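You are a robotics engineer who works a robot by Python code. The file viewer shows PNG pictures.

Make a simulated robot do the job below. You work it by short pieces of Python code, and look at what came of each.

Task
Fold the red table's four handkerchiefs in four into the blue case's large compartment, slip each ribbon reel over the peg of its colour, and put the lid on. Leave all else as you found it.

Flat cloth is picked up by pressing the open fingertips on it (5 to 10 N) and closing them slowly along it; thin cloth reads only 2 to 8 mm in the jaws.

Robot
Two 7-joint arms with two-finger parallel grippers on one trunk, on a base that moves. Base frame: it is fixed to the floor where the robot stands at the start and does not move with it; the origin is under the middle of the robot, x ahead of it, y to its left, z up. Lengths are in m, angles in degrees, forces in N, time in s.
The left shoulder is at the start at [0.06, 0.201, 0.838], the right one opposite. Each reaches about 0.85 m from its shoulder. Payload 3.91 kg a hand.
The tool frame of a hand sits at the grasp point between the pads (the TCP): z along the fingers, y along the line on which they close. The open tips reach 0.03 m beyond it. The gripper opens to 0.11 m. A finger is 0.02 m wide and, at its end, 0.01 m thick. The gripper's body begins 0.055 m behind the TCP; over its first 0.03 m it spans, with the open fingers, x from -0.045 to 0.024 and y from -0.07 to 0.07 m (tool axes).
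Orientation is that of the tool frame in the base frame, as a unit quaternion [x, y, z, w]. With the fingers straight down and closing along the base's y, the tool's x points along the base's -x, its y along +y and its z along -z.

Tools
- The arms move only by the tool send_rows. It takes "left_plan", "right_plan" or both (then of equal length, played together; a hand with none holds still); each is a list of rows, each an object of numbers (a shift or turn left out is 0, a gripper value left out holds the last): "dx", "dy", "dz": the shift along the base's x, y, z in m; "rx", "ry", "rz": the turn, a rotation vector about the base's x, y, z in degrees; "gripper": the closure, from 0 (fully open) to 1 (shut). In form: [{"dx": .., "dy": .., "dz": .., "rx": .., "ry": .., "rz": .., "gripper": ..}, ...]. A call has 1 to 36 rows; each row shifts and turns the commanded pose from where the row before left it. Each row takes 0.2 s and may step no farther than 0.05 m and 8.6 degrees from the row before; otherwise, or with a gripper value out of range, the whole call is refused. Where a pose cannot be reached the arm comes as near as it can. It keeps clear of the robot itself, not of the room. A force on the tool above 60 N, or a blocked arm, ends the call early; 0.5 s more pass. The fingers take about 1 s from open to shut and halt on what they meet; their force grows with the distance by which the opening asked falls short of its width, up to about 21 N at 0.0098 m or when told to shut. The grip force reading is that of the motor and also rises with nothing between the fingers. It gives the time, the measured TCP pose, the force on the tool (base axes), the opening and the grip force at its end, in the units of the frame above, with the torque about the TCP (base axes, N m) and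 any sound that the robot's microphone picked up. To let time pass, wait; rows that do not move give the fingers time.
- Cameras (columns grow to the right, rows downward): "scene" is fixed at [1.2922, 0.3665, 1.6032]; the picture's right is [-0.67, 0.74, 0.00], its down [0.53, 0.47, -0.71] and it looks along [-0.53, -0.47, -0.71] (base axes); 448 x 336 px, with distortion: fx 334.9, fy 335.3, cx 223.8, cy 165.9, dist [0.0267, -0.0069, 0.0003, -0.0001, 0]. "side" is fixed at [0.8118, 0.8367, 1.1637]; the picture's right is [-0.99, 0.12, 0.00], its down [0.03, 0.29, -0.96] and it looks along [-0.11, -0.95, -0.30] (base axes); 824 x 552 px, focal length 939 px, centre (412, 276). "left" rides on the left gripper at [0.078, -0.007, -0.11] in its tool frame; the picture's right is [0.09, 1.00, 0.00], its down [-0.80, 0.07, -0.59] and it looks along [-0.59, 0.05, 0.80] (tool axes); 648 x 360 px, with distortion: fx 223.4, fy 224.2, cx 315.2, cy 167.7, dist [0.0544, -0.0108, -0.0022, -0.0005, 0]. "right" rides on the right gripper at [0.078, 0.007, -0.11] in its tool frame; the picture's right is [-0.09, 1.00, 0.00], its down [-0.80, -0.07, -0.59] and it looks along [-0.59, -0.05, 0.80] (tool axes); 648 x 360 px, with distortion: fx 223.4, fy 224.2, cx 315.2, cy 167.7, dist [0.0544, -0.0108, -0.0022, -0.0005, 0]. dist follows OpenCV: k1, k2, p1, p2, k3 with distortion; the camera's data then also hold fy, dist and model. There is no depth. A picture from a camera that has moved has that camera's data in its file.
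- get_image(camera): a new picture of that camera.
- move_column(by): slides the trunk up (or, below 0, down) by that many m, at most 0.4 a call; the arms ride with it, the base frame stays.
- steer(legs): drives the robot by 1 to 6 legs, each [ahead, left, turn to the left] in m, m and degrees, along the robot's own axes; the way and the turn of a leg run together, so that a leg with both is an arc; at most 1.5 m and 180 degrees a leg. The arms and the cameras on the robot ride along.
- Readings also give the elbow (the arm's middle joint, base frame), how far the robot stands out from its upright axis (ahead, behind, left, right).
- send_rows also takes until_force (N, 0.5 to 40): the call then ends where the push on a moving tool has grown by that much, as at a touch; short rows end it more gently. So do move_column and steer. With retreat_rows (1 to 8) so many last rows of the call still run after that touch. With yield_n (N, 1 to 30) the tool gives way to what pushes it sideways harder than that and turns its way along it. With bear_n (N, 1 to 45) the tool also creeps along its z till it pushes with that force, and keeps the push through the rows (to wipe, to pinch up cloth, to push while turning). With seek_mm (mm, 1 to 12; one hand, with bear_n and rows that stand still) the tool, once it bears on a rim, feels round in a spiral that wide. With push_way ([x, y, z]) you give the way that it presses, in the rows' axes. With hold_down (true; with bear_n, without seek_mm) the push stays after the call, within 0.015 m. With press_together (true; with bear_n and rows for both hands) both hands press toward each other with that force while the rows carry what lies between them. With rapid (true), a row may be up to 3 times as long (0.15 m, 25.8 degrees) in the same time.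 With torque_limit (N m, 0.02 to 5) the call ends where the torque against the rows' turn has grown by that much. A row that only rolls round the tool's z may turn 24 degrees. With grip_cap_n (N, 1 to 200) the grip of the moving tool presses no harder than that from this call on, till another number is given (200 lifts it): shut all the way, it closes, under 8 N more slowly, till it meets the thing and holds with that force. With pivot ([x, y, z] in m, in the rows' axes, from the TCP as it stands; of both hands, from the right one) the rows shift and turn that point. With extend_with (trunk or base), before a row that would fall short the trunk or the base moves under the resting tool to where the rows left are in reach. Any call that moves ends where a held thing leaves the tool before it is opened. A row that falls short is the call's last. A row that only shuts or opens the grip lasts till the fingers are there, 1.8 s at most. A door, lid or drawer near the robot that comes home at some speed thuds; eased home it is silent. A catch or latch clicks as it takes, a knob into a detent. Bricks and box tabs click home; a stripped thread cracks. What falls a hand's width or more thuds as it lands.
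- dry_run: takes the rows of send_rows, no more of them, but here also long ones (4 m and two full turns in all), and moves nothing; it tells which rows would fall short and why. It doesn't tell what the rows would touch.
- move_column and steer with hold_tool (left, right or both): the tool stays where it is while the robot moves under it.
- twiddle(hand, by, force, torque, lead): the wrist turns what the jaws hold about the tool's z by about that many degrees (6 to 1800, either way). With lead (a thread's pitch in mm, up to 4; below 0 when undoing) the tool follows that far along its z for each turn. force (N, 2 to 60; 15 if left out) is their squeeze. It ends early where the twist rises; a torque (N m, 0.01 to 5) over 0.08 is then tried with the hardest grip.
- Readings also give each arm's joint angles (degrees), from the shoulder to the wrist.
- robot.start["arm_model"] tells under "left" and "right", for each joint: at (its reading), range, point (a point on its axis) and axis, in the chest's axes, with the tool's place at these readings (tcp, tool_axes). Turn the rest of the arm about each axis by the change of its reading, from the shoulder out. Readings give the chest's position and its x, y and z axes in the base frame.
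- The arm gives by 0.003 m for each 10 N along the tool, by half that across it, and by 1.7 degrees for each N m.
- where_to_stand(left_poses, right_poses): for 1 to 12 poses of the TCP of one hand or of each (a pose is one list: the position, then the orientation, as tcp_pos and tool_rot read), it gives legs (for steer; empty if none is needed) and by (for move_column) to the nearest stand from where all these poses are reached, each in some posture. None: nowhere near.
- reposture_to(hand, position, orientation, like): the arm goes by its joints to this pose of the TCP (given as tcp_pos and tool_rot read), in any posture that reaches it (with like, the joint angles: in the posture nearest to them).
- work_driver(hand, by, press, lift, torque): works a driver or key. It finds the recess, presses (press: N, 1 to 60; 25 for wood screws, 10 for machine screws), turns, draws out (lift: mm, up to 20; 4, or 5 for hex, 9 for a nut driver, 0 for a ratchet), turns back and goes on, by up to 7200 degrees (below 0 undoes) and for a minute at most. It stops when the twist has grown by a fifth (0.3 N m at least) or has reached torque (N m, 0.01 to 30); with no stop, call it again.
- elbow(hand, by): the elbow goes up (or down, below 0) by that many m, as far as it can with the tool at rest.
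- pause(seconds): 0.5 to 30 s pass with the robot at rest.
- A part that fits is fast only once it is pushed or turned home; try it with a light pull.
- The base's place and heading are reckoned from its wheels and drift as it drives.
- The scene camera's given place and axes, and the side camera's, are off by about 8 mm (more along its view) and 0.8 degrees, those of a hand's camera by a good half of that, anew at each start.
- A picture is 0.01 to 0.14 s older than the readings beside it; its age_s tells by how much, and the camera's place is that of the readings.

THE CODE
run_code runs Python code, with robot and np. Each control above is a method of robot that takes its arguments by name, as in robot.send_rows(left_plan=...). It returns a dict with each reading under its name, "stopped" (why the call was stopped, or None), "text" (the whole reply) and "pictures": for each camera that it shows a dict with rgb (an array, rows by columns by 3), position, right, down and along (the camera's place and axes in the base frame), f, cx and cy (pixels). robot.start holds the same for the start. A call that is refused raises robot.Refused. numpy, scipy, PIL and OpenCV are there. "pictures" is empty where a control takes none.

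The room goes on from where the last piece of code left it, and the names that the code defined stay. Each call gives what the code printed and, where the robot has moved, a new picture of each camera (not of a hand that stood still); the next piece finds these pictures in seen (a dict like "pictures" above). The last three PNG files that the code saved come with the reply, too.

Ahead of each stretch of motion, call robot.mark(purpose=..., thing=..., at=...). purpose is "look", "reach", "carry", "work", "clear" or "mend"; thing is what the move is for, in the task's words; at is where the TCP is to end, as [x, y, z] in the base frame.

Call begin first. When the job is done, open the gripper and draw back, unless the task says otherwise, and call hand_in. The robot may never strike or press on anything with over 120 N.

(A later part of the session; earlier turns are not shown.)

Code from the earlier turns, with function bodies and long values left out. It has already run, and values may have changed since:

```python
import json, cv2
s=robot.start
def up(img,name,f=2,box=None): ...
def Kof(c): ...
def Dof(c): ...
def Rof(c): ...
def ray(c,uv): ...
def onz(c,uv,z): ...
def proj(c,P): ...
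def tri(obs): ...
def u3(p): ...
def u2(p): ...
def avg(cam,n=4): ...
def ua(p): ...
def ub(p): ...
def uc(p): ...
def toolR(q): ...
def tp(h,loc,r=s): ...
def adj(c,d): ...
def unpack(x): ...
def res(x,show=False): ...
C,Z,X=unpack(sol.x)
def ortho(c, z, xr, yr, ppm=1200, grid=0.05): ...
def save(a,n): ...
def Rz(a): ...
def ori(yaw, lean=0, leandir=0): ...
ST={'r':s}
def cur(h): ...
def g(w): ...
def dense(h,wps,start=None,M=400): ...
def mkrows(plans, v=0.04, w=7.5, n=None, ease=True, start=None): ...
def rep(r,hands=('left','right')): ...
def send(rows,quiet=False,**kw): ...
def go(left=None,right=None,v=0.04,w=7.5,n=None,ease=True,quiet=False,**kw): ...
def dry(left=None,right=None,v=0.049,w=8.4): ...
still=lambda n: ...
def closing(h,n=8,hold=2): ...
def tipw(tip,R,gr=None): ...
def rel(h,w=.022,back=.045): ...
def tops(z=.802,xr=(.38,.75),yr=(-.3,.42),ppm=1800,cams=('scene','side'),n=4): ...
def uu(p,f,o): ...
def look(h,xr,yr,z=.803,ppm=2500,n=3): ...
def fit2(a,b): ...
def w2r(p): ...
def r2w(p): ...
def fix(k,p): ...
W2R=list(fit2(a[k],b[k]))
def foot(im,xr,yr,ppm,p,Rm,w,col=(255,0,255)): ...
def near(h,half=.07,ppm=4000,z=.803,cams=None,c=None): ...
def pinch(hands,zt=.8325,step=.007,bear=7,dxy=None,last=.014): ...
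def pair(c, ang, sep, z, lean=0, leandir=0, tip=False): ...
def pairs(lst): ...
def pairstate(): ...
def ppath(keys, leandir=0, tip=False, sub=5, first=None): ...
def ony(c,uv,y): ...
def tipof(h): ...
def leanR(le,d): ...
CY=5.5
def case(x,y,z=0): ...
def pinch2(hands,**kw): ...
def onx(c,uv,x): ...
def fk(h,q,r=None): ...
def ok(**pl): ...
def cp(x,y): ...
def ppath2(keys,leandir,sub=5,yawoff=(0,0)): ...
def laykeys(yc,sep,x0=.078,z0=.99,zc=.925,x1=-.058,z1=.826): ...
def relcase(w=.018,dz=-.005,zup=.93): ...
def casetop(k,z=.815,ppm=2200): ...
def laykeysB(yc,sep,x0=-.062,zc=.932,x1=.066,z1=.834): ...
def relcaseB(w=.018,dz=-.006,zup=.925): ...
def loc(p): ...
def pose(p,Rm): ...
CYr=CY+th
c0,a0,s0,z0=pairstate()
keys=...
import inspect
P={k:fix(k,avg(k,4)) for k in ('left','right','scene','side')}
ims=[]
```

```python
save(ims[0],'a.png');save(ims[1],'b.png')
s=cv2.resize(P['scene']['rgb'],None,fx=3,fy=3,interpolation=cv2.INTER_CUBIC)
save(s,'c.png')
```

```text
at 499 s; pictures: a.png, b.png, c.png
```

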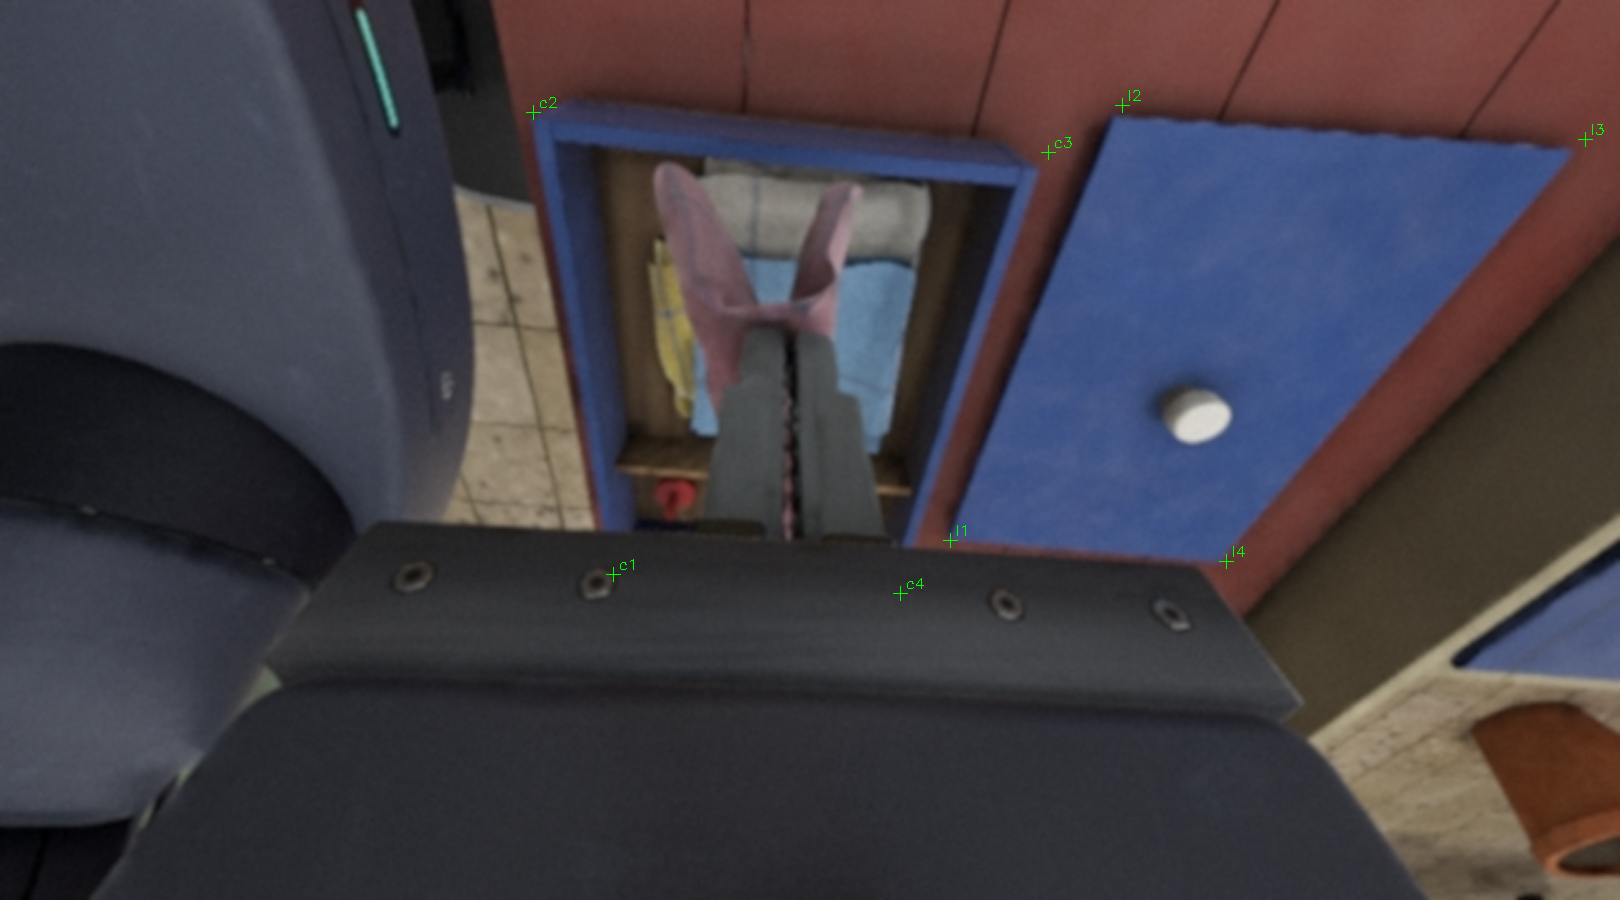

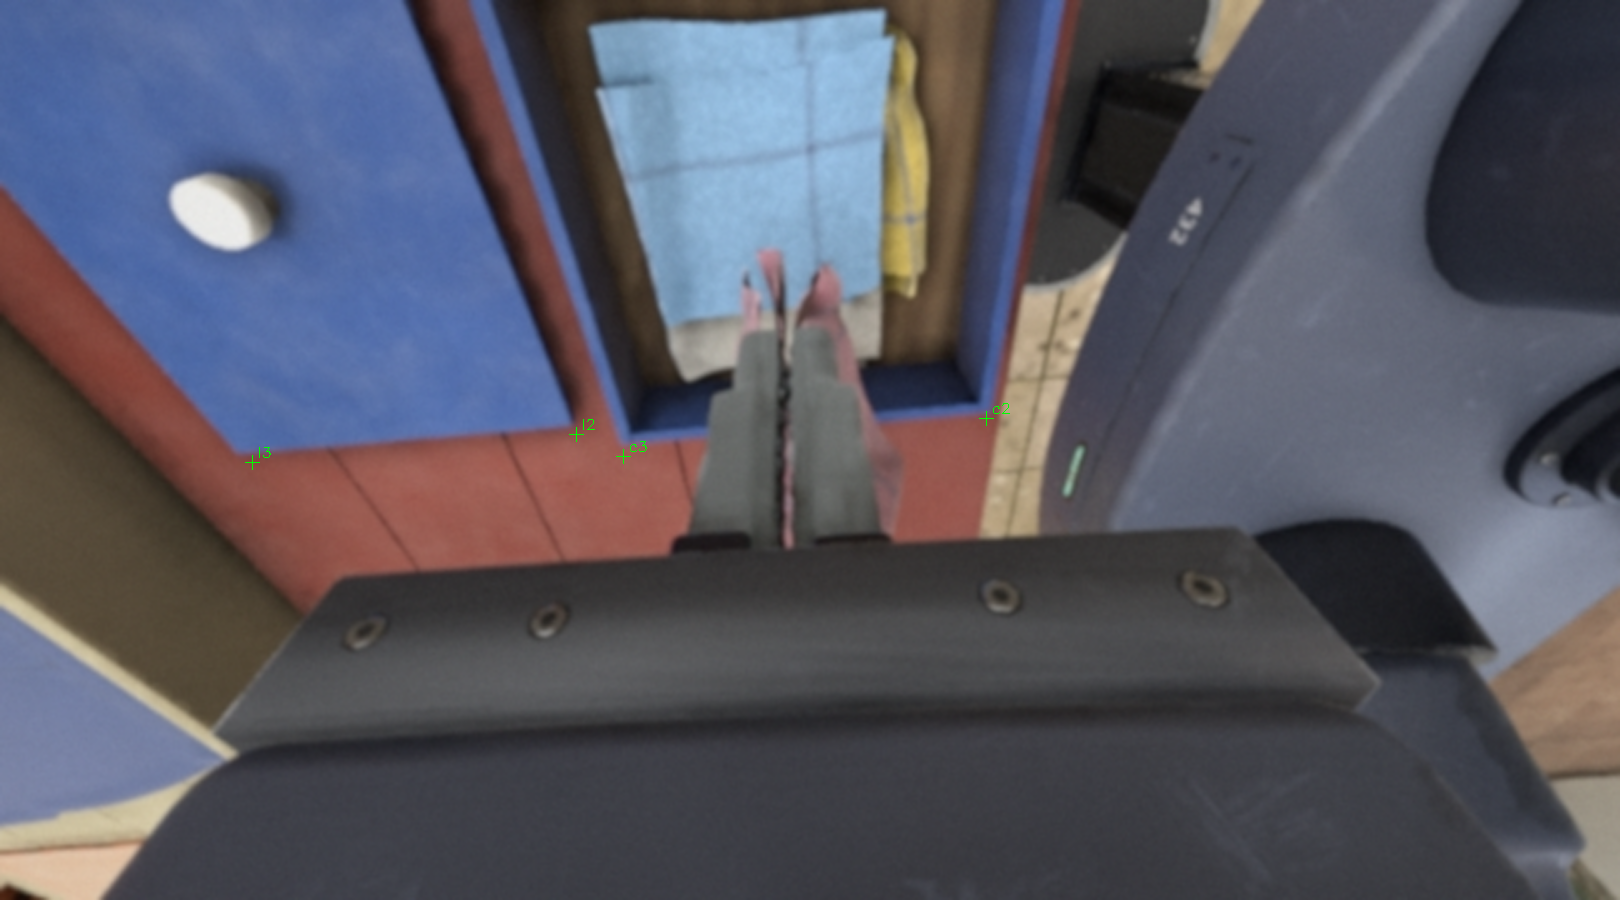

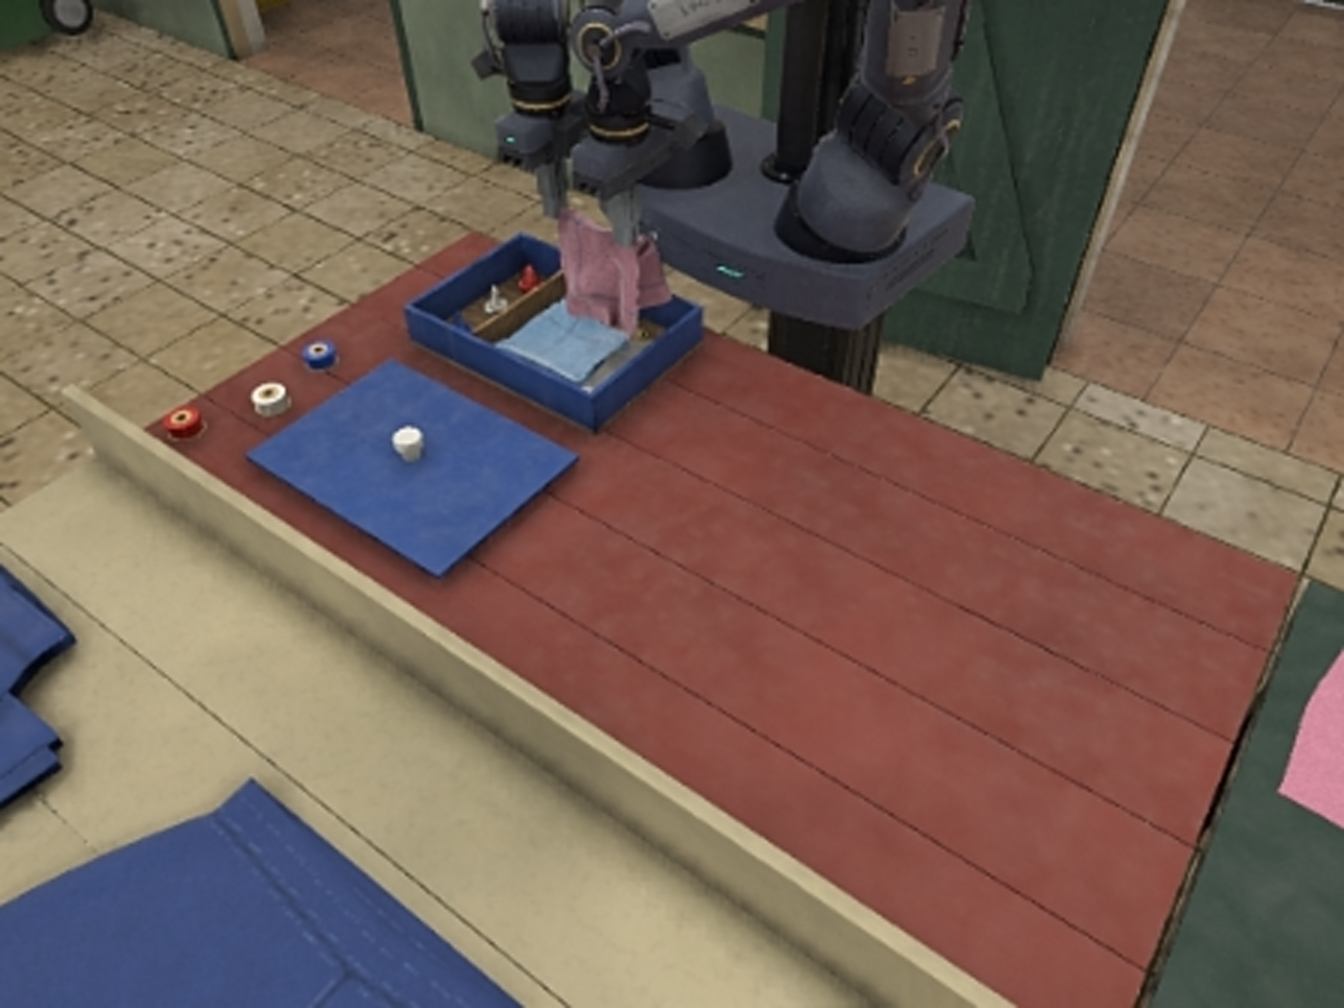

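```python
def d25(u,v): return ((u+.5)/2.5-.5,(v+.5)/2.5-.5)
obs={'left':{'c2':(535,120),'c3':(1037,168),'l2':(1114,117),'l3':(1574,151)},
     'right':{'c2':(993,411),'c3':(624,445),'l2':(575,425),'l3':(236,452)}}
A=[];B=[]
for k,o in obs.items():
    for n,uv in o.items():
        p=onz(P[k],d25(*uv),X[n][2])[0]
        print(k,n,p.round(4),(p-w2r(X[n])).round(4))
        A.append(X[n]);B.append(p)
for n in obs['left']:
    print(n,tri([(P[k],d25(*obs[k][n])) for k in obs]))
R_,t_=fit2(np.array(A),np.array(B))
print(R_,t_)
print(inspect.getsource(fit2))
```

```text
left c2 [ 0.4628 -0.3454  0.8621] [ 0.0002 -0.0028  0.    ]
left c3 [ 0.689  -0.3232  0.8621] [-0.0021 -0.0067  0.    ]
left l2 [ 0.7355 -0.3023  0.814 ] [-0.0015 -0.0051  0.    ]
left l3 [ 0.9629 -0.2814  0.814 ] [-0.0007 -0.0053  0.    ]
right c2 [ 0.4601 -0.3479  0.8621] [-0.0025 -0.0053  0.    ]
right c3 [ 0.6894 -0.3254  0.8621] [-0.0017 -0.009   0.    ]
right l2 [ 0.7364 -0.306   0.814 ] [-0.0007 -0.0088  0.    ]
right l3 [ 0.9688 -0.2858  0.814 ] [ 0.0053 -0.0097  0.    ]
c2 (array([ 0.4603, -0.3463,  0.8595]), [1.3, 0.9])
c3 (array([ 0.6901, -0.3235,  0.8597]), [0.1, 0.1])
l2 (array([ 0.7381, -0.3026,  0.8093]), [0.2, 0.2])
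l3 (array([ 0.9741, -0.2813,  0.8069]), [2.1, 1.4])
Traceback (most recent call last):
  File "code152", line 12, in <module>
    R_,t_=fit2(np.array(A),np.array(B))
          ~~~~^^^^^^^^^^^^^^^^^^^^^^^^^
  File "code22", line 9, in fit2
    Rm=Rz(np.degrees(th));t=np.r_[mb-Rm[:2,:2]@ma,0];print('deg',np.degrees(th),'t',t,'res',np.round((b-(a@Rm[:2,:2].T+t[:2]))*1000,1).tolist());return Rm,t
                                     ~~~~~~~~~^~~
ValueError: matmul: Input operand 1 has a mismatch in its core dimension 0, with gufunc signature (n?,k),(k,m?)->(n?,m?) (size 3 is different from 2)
at 499 s; pictures: none, as the robot has not moved
```

```python
R_,t_=fit2(np.array(A)[:,:2],np.array(B)[:,:2])
W2R[0],W2R[1]=R_,t_
th=np.degrees(np.arctan2(R_[1,0],R_[0,0]));CYr=CY+th;print(CYr)
for b,n in zip(B,['c2','c3','l2','l3']*2): print(n,loc(b))
print(loc(tipof('left')),loc(tipof('right')))
P={k:fix(k,avg(k,4)) for k in ('left','right','scene','side')}
up(P['side']['rgb'],'a.png',2)
```

```text
deg -0.41267080629035885 t [ 0.0069 -0.0051  0.    ] res [[0.9, 1.9], [-1.6, -0.3], [-1.1, 1.6], [-0.4, 3.2], [-1.8, -0.5], [-1.1, -2.6], [-0.3, -2.0], [5.5, -1.3]]
5.087329193709641
c2 [-0.1135  0.1602  0.8621]
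c3 [0.1137 0.1623 0.8621]
l2 [0.1619 0.179  0.814 ]
l3 [0.3903 0.1796 0.814 ]
c2 [-0.1165  0.158   0.8621]
c3 [0.1139 0.1601 0.8621]
l2 [0.1624 0.1753 0.814 ]
l3 [0.3958 0.1747 0.814 ]
[0.0051 0.1345 1.0047] [0.0062 0.0272 1.0056]
at 499 s; pictures: a.png
```

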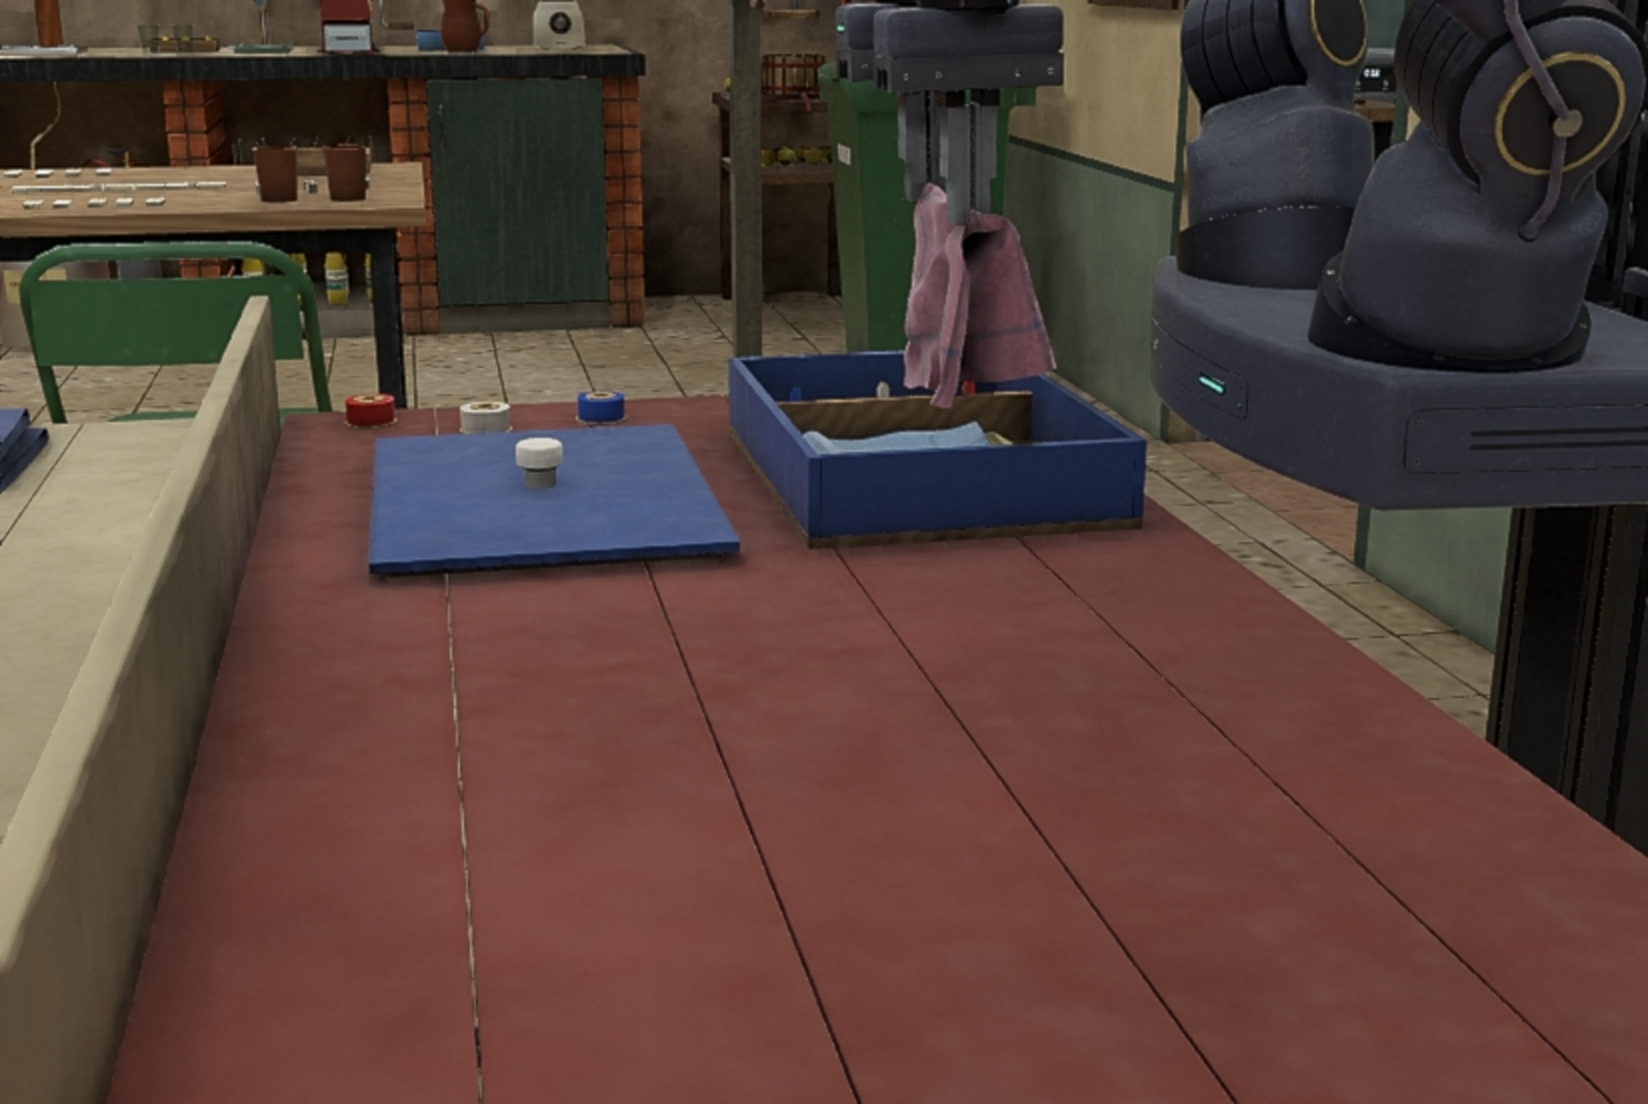

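```python
def d2(u,v): return ((u+.5)/2-.5,(v+.5)/2-.5)
p,r_=tri([(P['left'],d25(665,165)),(P['side'],d2(1055,368))]);print('near',loc(p),r_)
p,r_=tri([(P['left'],d25(857,187)),(P['side'],d2(940,406))]);print('far',loc(p),r_)
for uv in [(768,250),(828,266),(745,272)]:
    print([loc(onz(P['right'],d25(*uv),z)[0]) for z in (1.0,.95,.89)])
save(np.concatenate([cv2.resize(P['left']['rgb'][40:200,220:400],None,fx=5,fy=5,interpolation=cv2.INTER_CUBIC),cv2.resize(P['right']['rgb'][70:230,220:400],None,fx=5,fy=5,interpolation=cv2.INTER_CUBIC)],1),'a.png')
up(P['scene']['rgb'],'b.png',8,(130,40,250,150))
```

```text
near [-0.0467  0.1607  0.9137] [1.1, 0.8]
far [0.0288 0.155  0.8911] [1.6, 1.3]
[array([ 0.0074, -0.0029,  1.    ]), array([0.0089, 0.0146, 0.95  ]), array([0.0107, 0.0356, 0.89  ])]
[array([-0.0077,  0.0026,  1.    ]), array([-0.0116,  0.0221,  0.95  ]), array([-0.0162,  0.0455,  0.89  ])]
[array([0.0139, 0.0022, 1.    ]), array([0.0177, 0.0216, 0.95  ]), array([0.0223, 0.0448, 0.89  ])]
at 499 s; pictures: a.png, b.png
```

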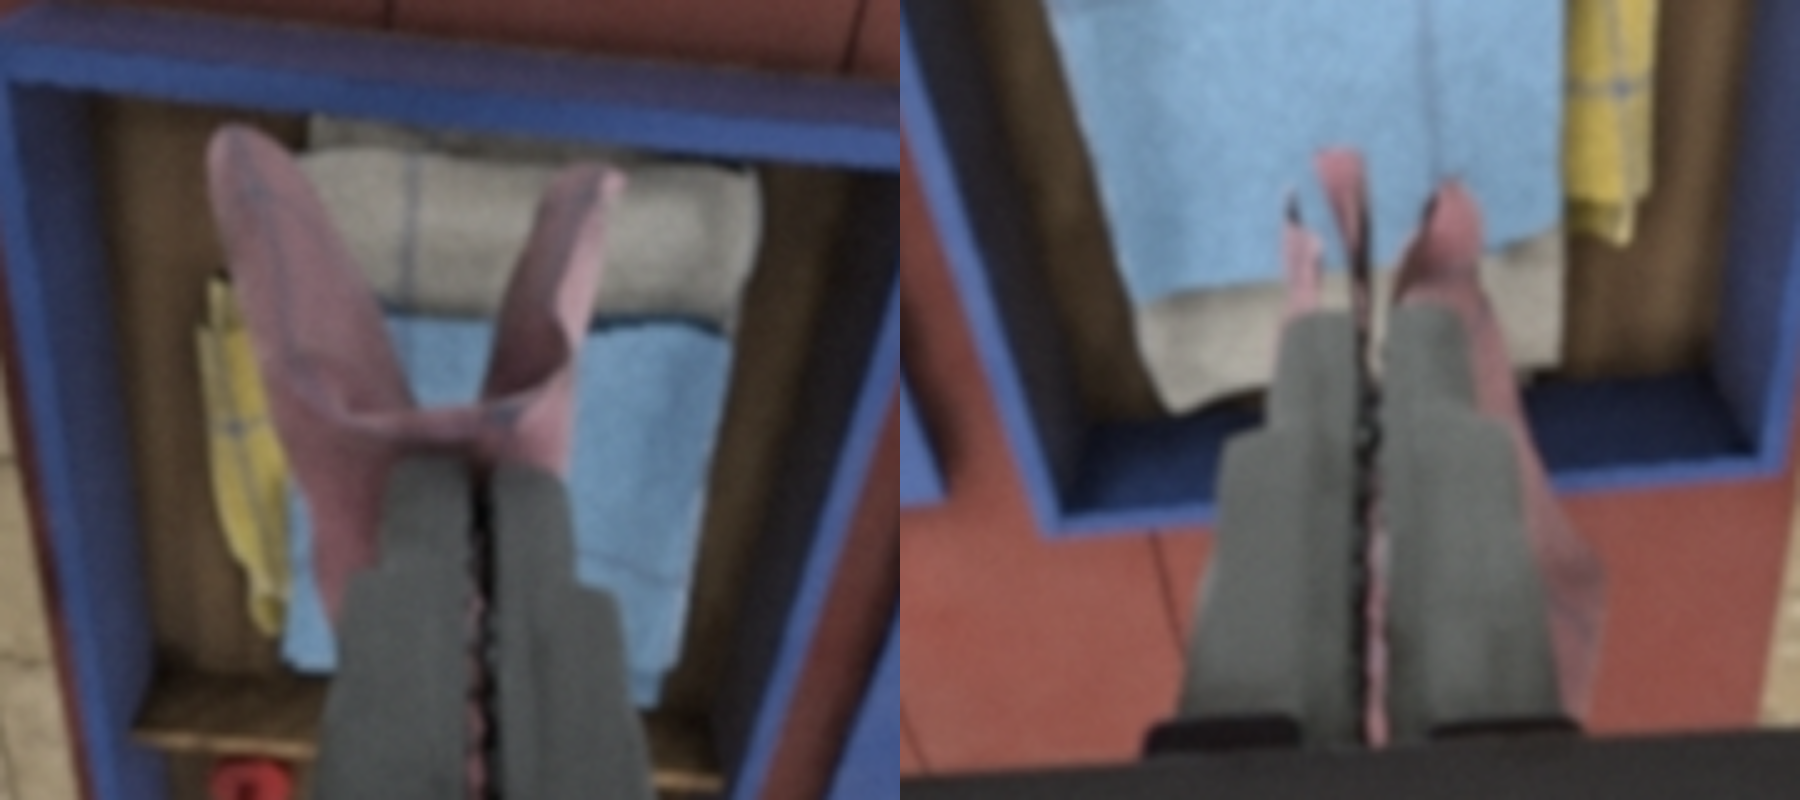

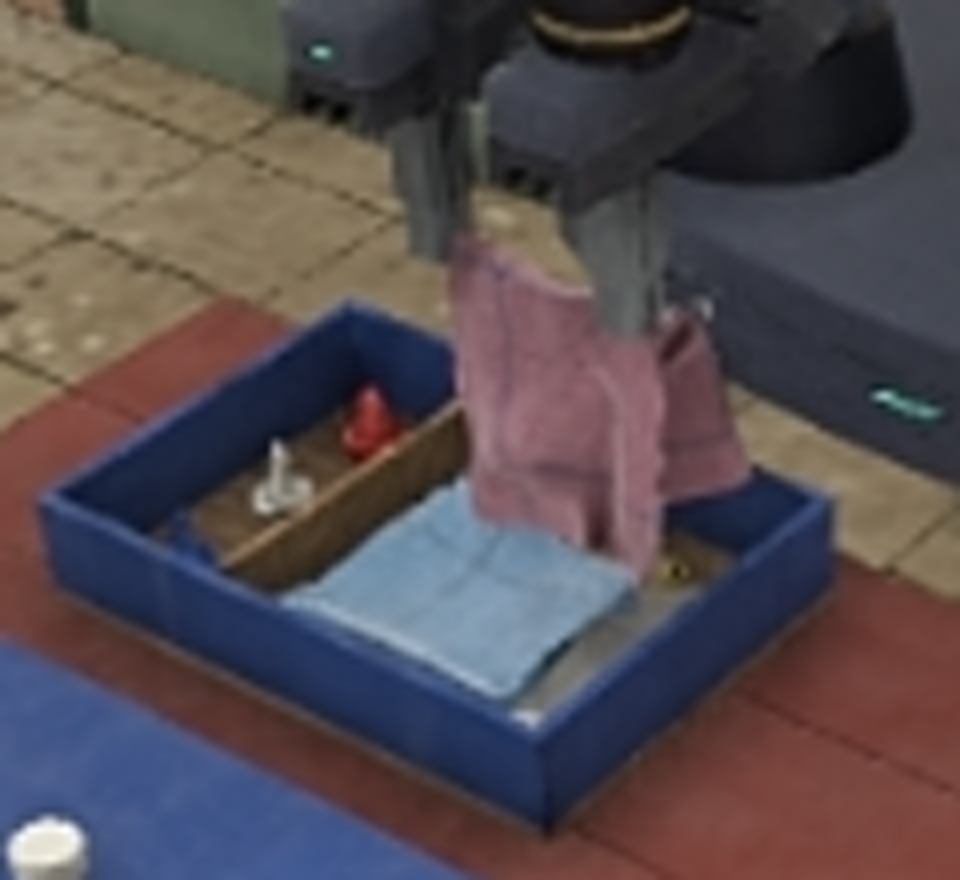

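```python
YC=.058
c0,a0,sep,z0=pairstate();m=(tipof('left')+tipof('right'))/2
keys=[(m[0],m[1],a0,sep,m[2],2),(*cp(-.035,YC+.006),CYr,sep,.998,6),(*cp(-.068,YC),CYr,sep,.975,11),(*cp(-.072,YC),CYr,sep,.945,15)]
pl=ppath2(keys,CYr,sub=3)
rest=[(*cp(-.072,YC),CYr,sep,.945,15),(*cp(-.045,YC),CYr,sep,.927,18),(*cp(0,YC),CYr,sep,.895,19),(*cp(.045,YC),CYr,sep,.866,20),(*cp(.066,YC),CYr,sep,.846,20)]
allp=ppath2(keys+rest[1:],CYr,sub=2)
print(ok(**allp))
if ok(**allp):
    robot.mark(purpose='carry',thing='pink handkerchief',at=list(map(float,pl['left'][-1][0])))
    go(**pl,v=.02)
    P={k:fix(k,avg(k,3)) for k in ('left','right','scene','side')}
    save(np.concatenate([cv2.resize(P['left']['rgb'][0:240,170:470],None,fx=3,fy=3,interpolation=cv2.INTER_CUBIC),cv2.resize(P['right']['rgb'][0:240,170:470],None,fx=3,fy=3,interpolation=cv2.INTER_CUBIC)],1),'a.png')
    up(P['scene']['rgb'],'b.png',8,(130,40,250,150))
    up(P['side']['rgb'],'c.png',4,(340,60,640,290))
```

```text
every row is in reach
True
every row is in reach
t 500.4 stopped: None
  left [ 0.516  -0.3894  0.9737] z-axis [-0.26  -0.029 -0.965] x-axis [-0.09   0.996 -0.005] F [0.2, 1.0, -0.6] w 0.0018 gf 21.2 q [-4.6, 43.6, 41.5, 119.1, -36.0, 57.6, -10.6]
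  right [ 0.5255 -0.4964  0.9736] z-axis [-0.259 -0.021 -0.966] x-axis [ 0.09  -0.996 -0.002] F [-0.6, -0.2, -0.6] w 0.0018 gf 14.8 q [-27.7, 26.8, -4.9, 125.9, -14.0, 50.7, -58.8]
   ["left joints allow a turn about the tool's z of: [150.0, -140.0]", "right joints allow a turn about the tool's z of: [140.0, -150.0]"]
at 501 s; pictures: scene, right, left, side, a.png, b.png, c.png
```

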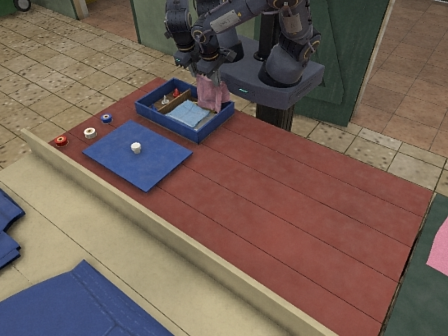

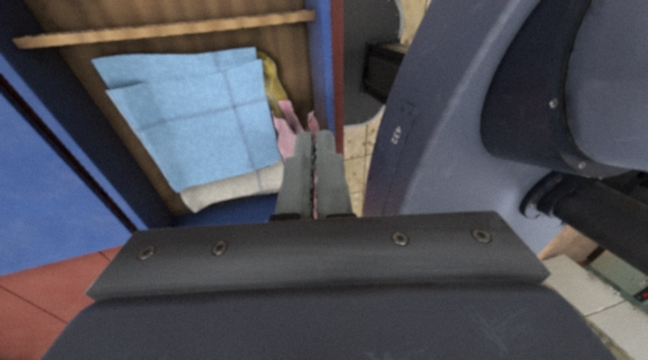

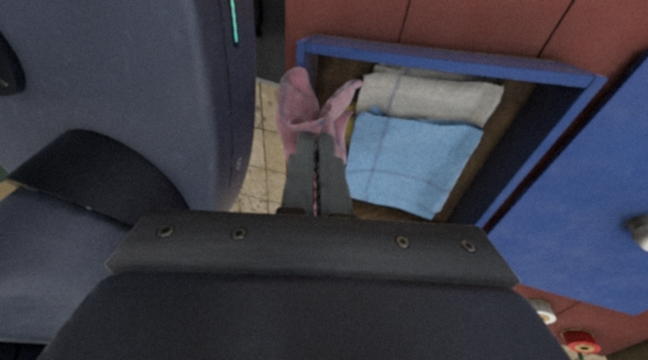

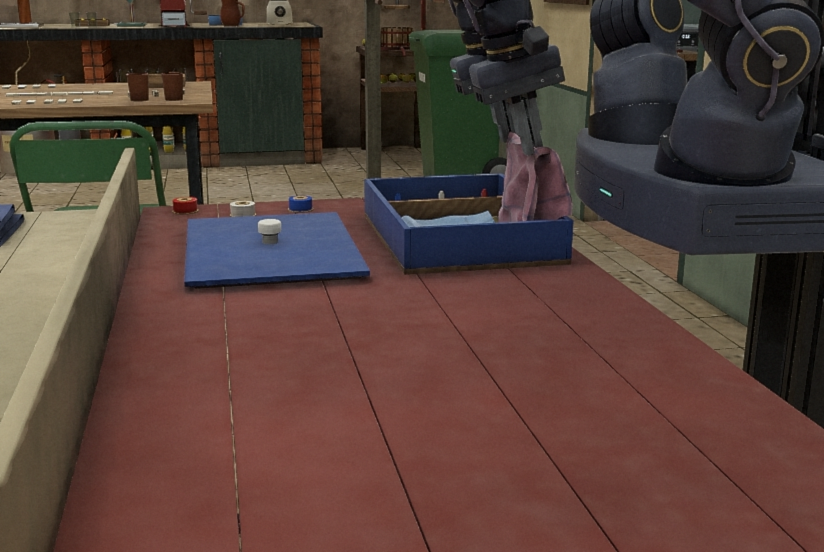

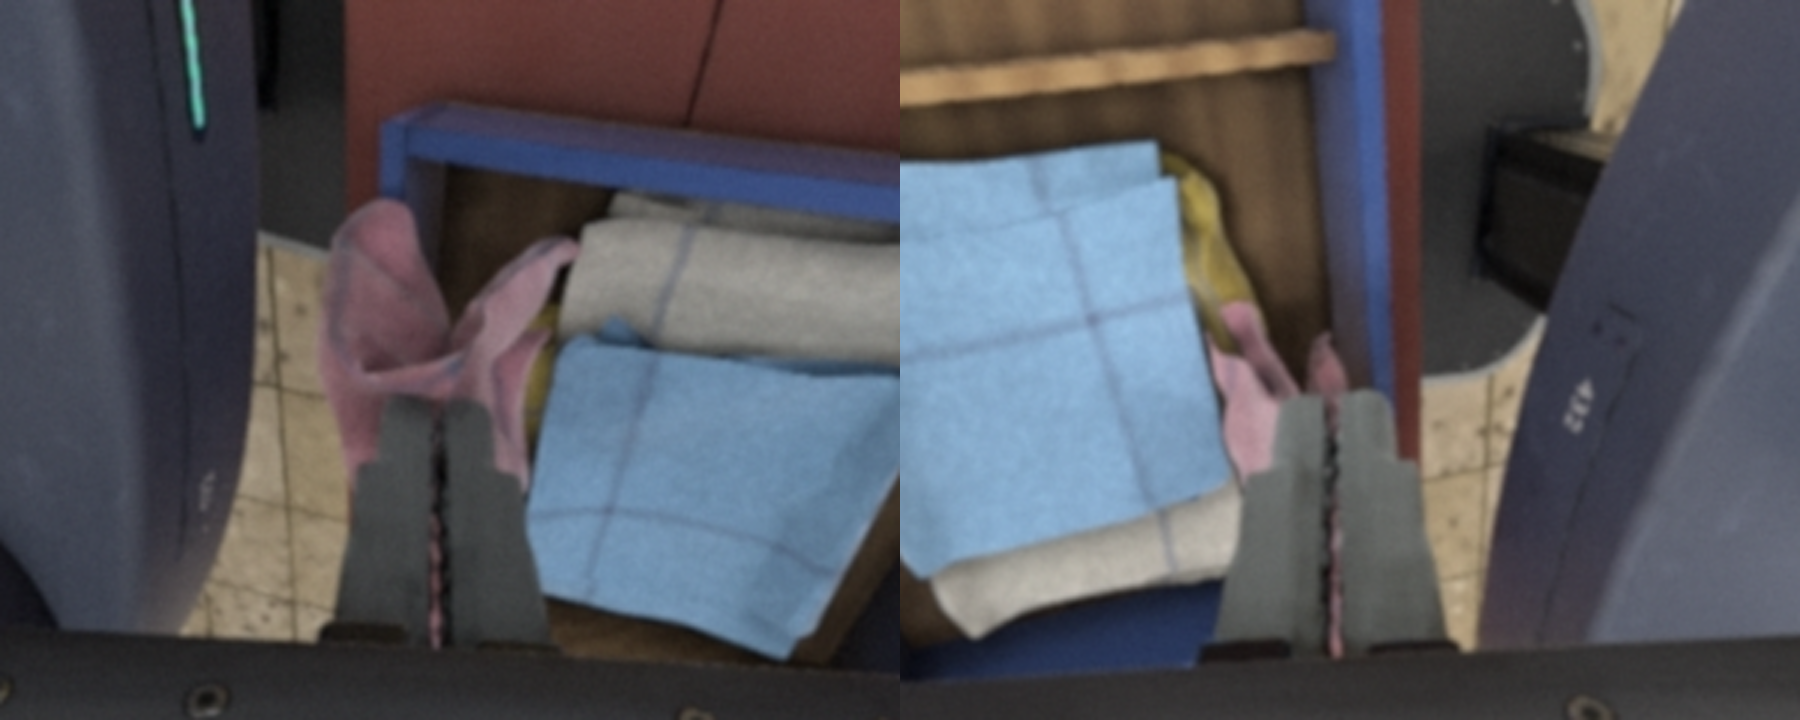

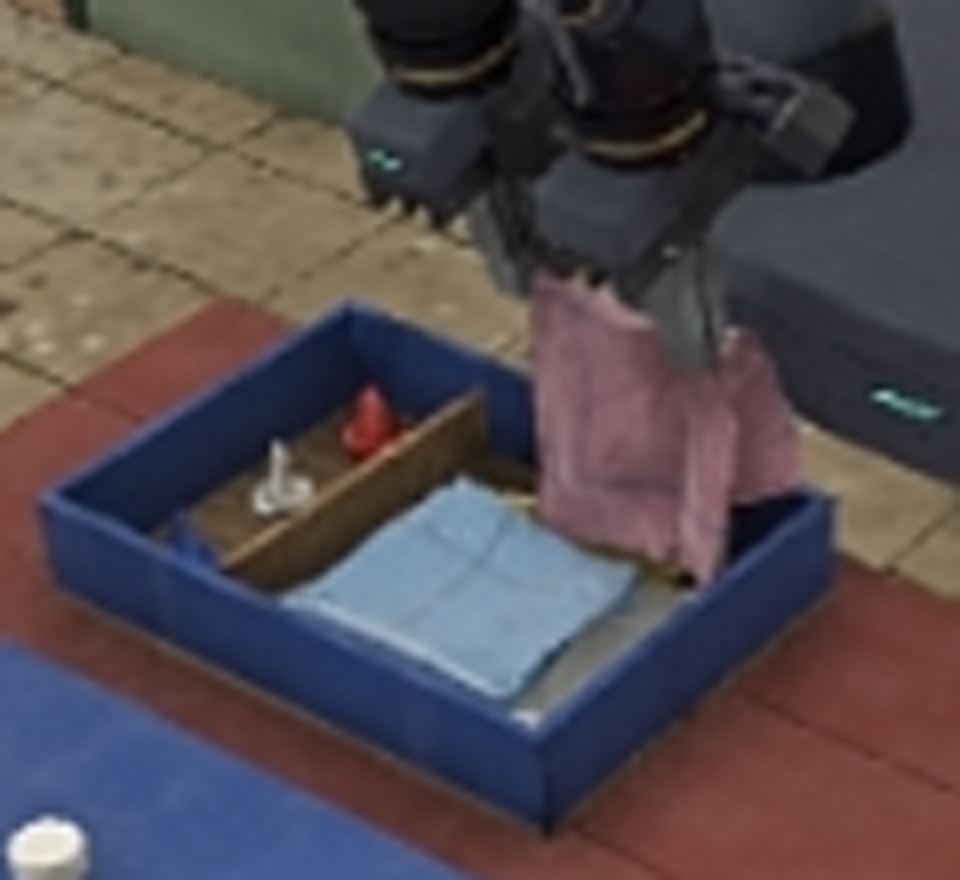

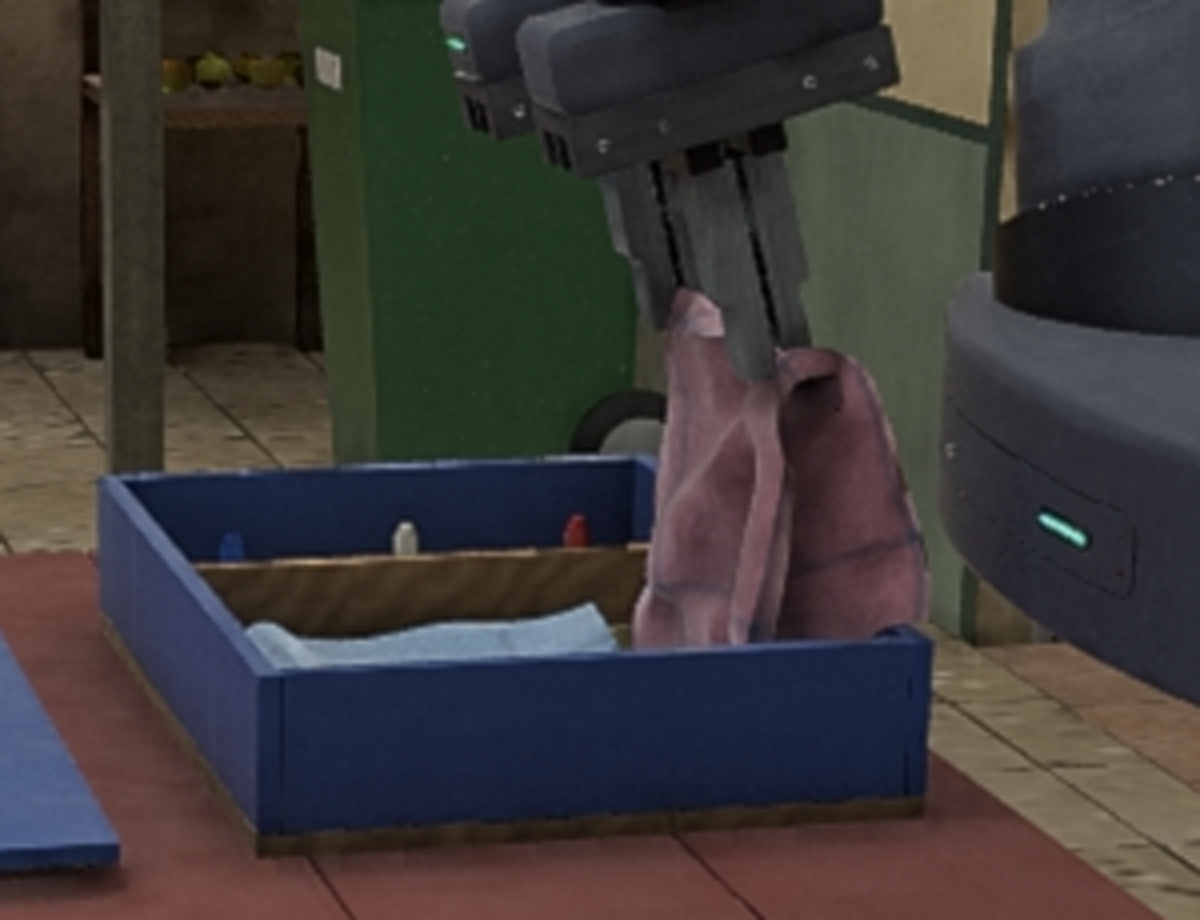

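```python
pl=ppath2(rest,CYr,sub=3)
if ok(**pl):
    robot.mark(purpose='carry',thing='pink handkerchief',at=list(map(float,pl['left'][-1][0])))
    go(**pl,v=.014)
    def views():
        P={k:fix(k,avg(k,3)) for k in ('left','right','scene','side')}
        save(np.concatenate([cv2.resize(P['left']['rgb'][0:240,100:400],None,fx=3,fy=3,interpolation=cv2.INTER_CUBIC),cv2.resize(P['right']['rgb'][0:240,240:540],None,fx=3,fy=3,interpolation=cv2.INTER_CUBIC)],1),'a.png')
        up(P['scene']['rgb'],'b.png',8,(130,40,250,150))
        up(P['side']['rgb'],'c.png',4,(340,60,640,290))
        return P
    P=views()
```

```text
every row is in reach
t 504.3 stopped: None
  left [ 0.6561 -0.3765  0.8745] z-axis [-0.335 -0.03  -0.942] x-axis [-0.089  0.996 -0.   ] F [0.4, 0.9, -1.0] w 0.0018 gf 20.7 q [1.6, 64.8, 32.0, 91.4, -42.8, 64.7, -29.7]
  right [ 0.6655 -0.4837  0.8742] z-axis [-0.339 -0.029 -0.94 ] x-axis [ 0.087 -0.996 -0.001] F [-0.5, -0.2, -0.4] w 0.0018 gf 14.5 q [-17.1, 55.9, -6.2, 93.9, -12.9, 55.7, -69.6]
   ["left joints allow a turn about the tool's z of: [150.0, -140.0]", "right joints allow a turn about the tool's z of: [140.0, -130.0]"]
at 504 s; pictures: scene, right, left, side, a.png, b.png, c.png
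```

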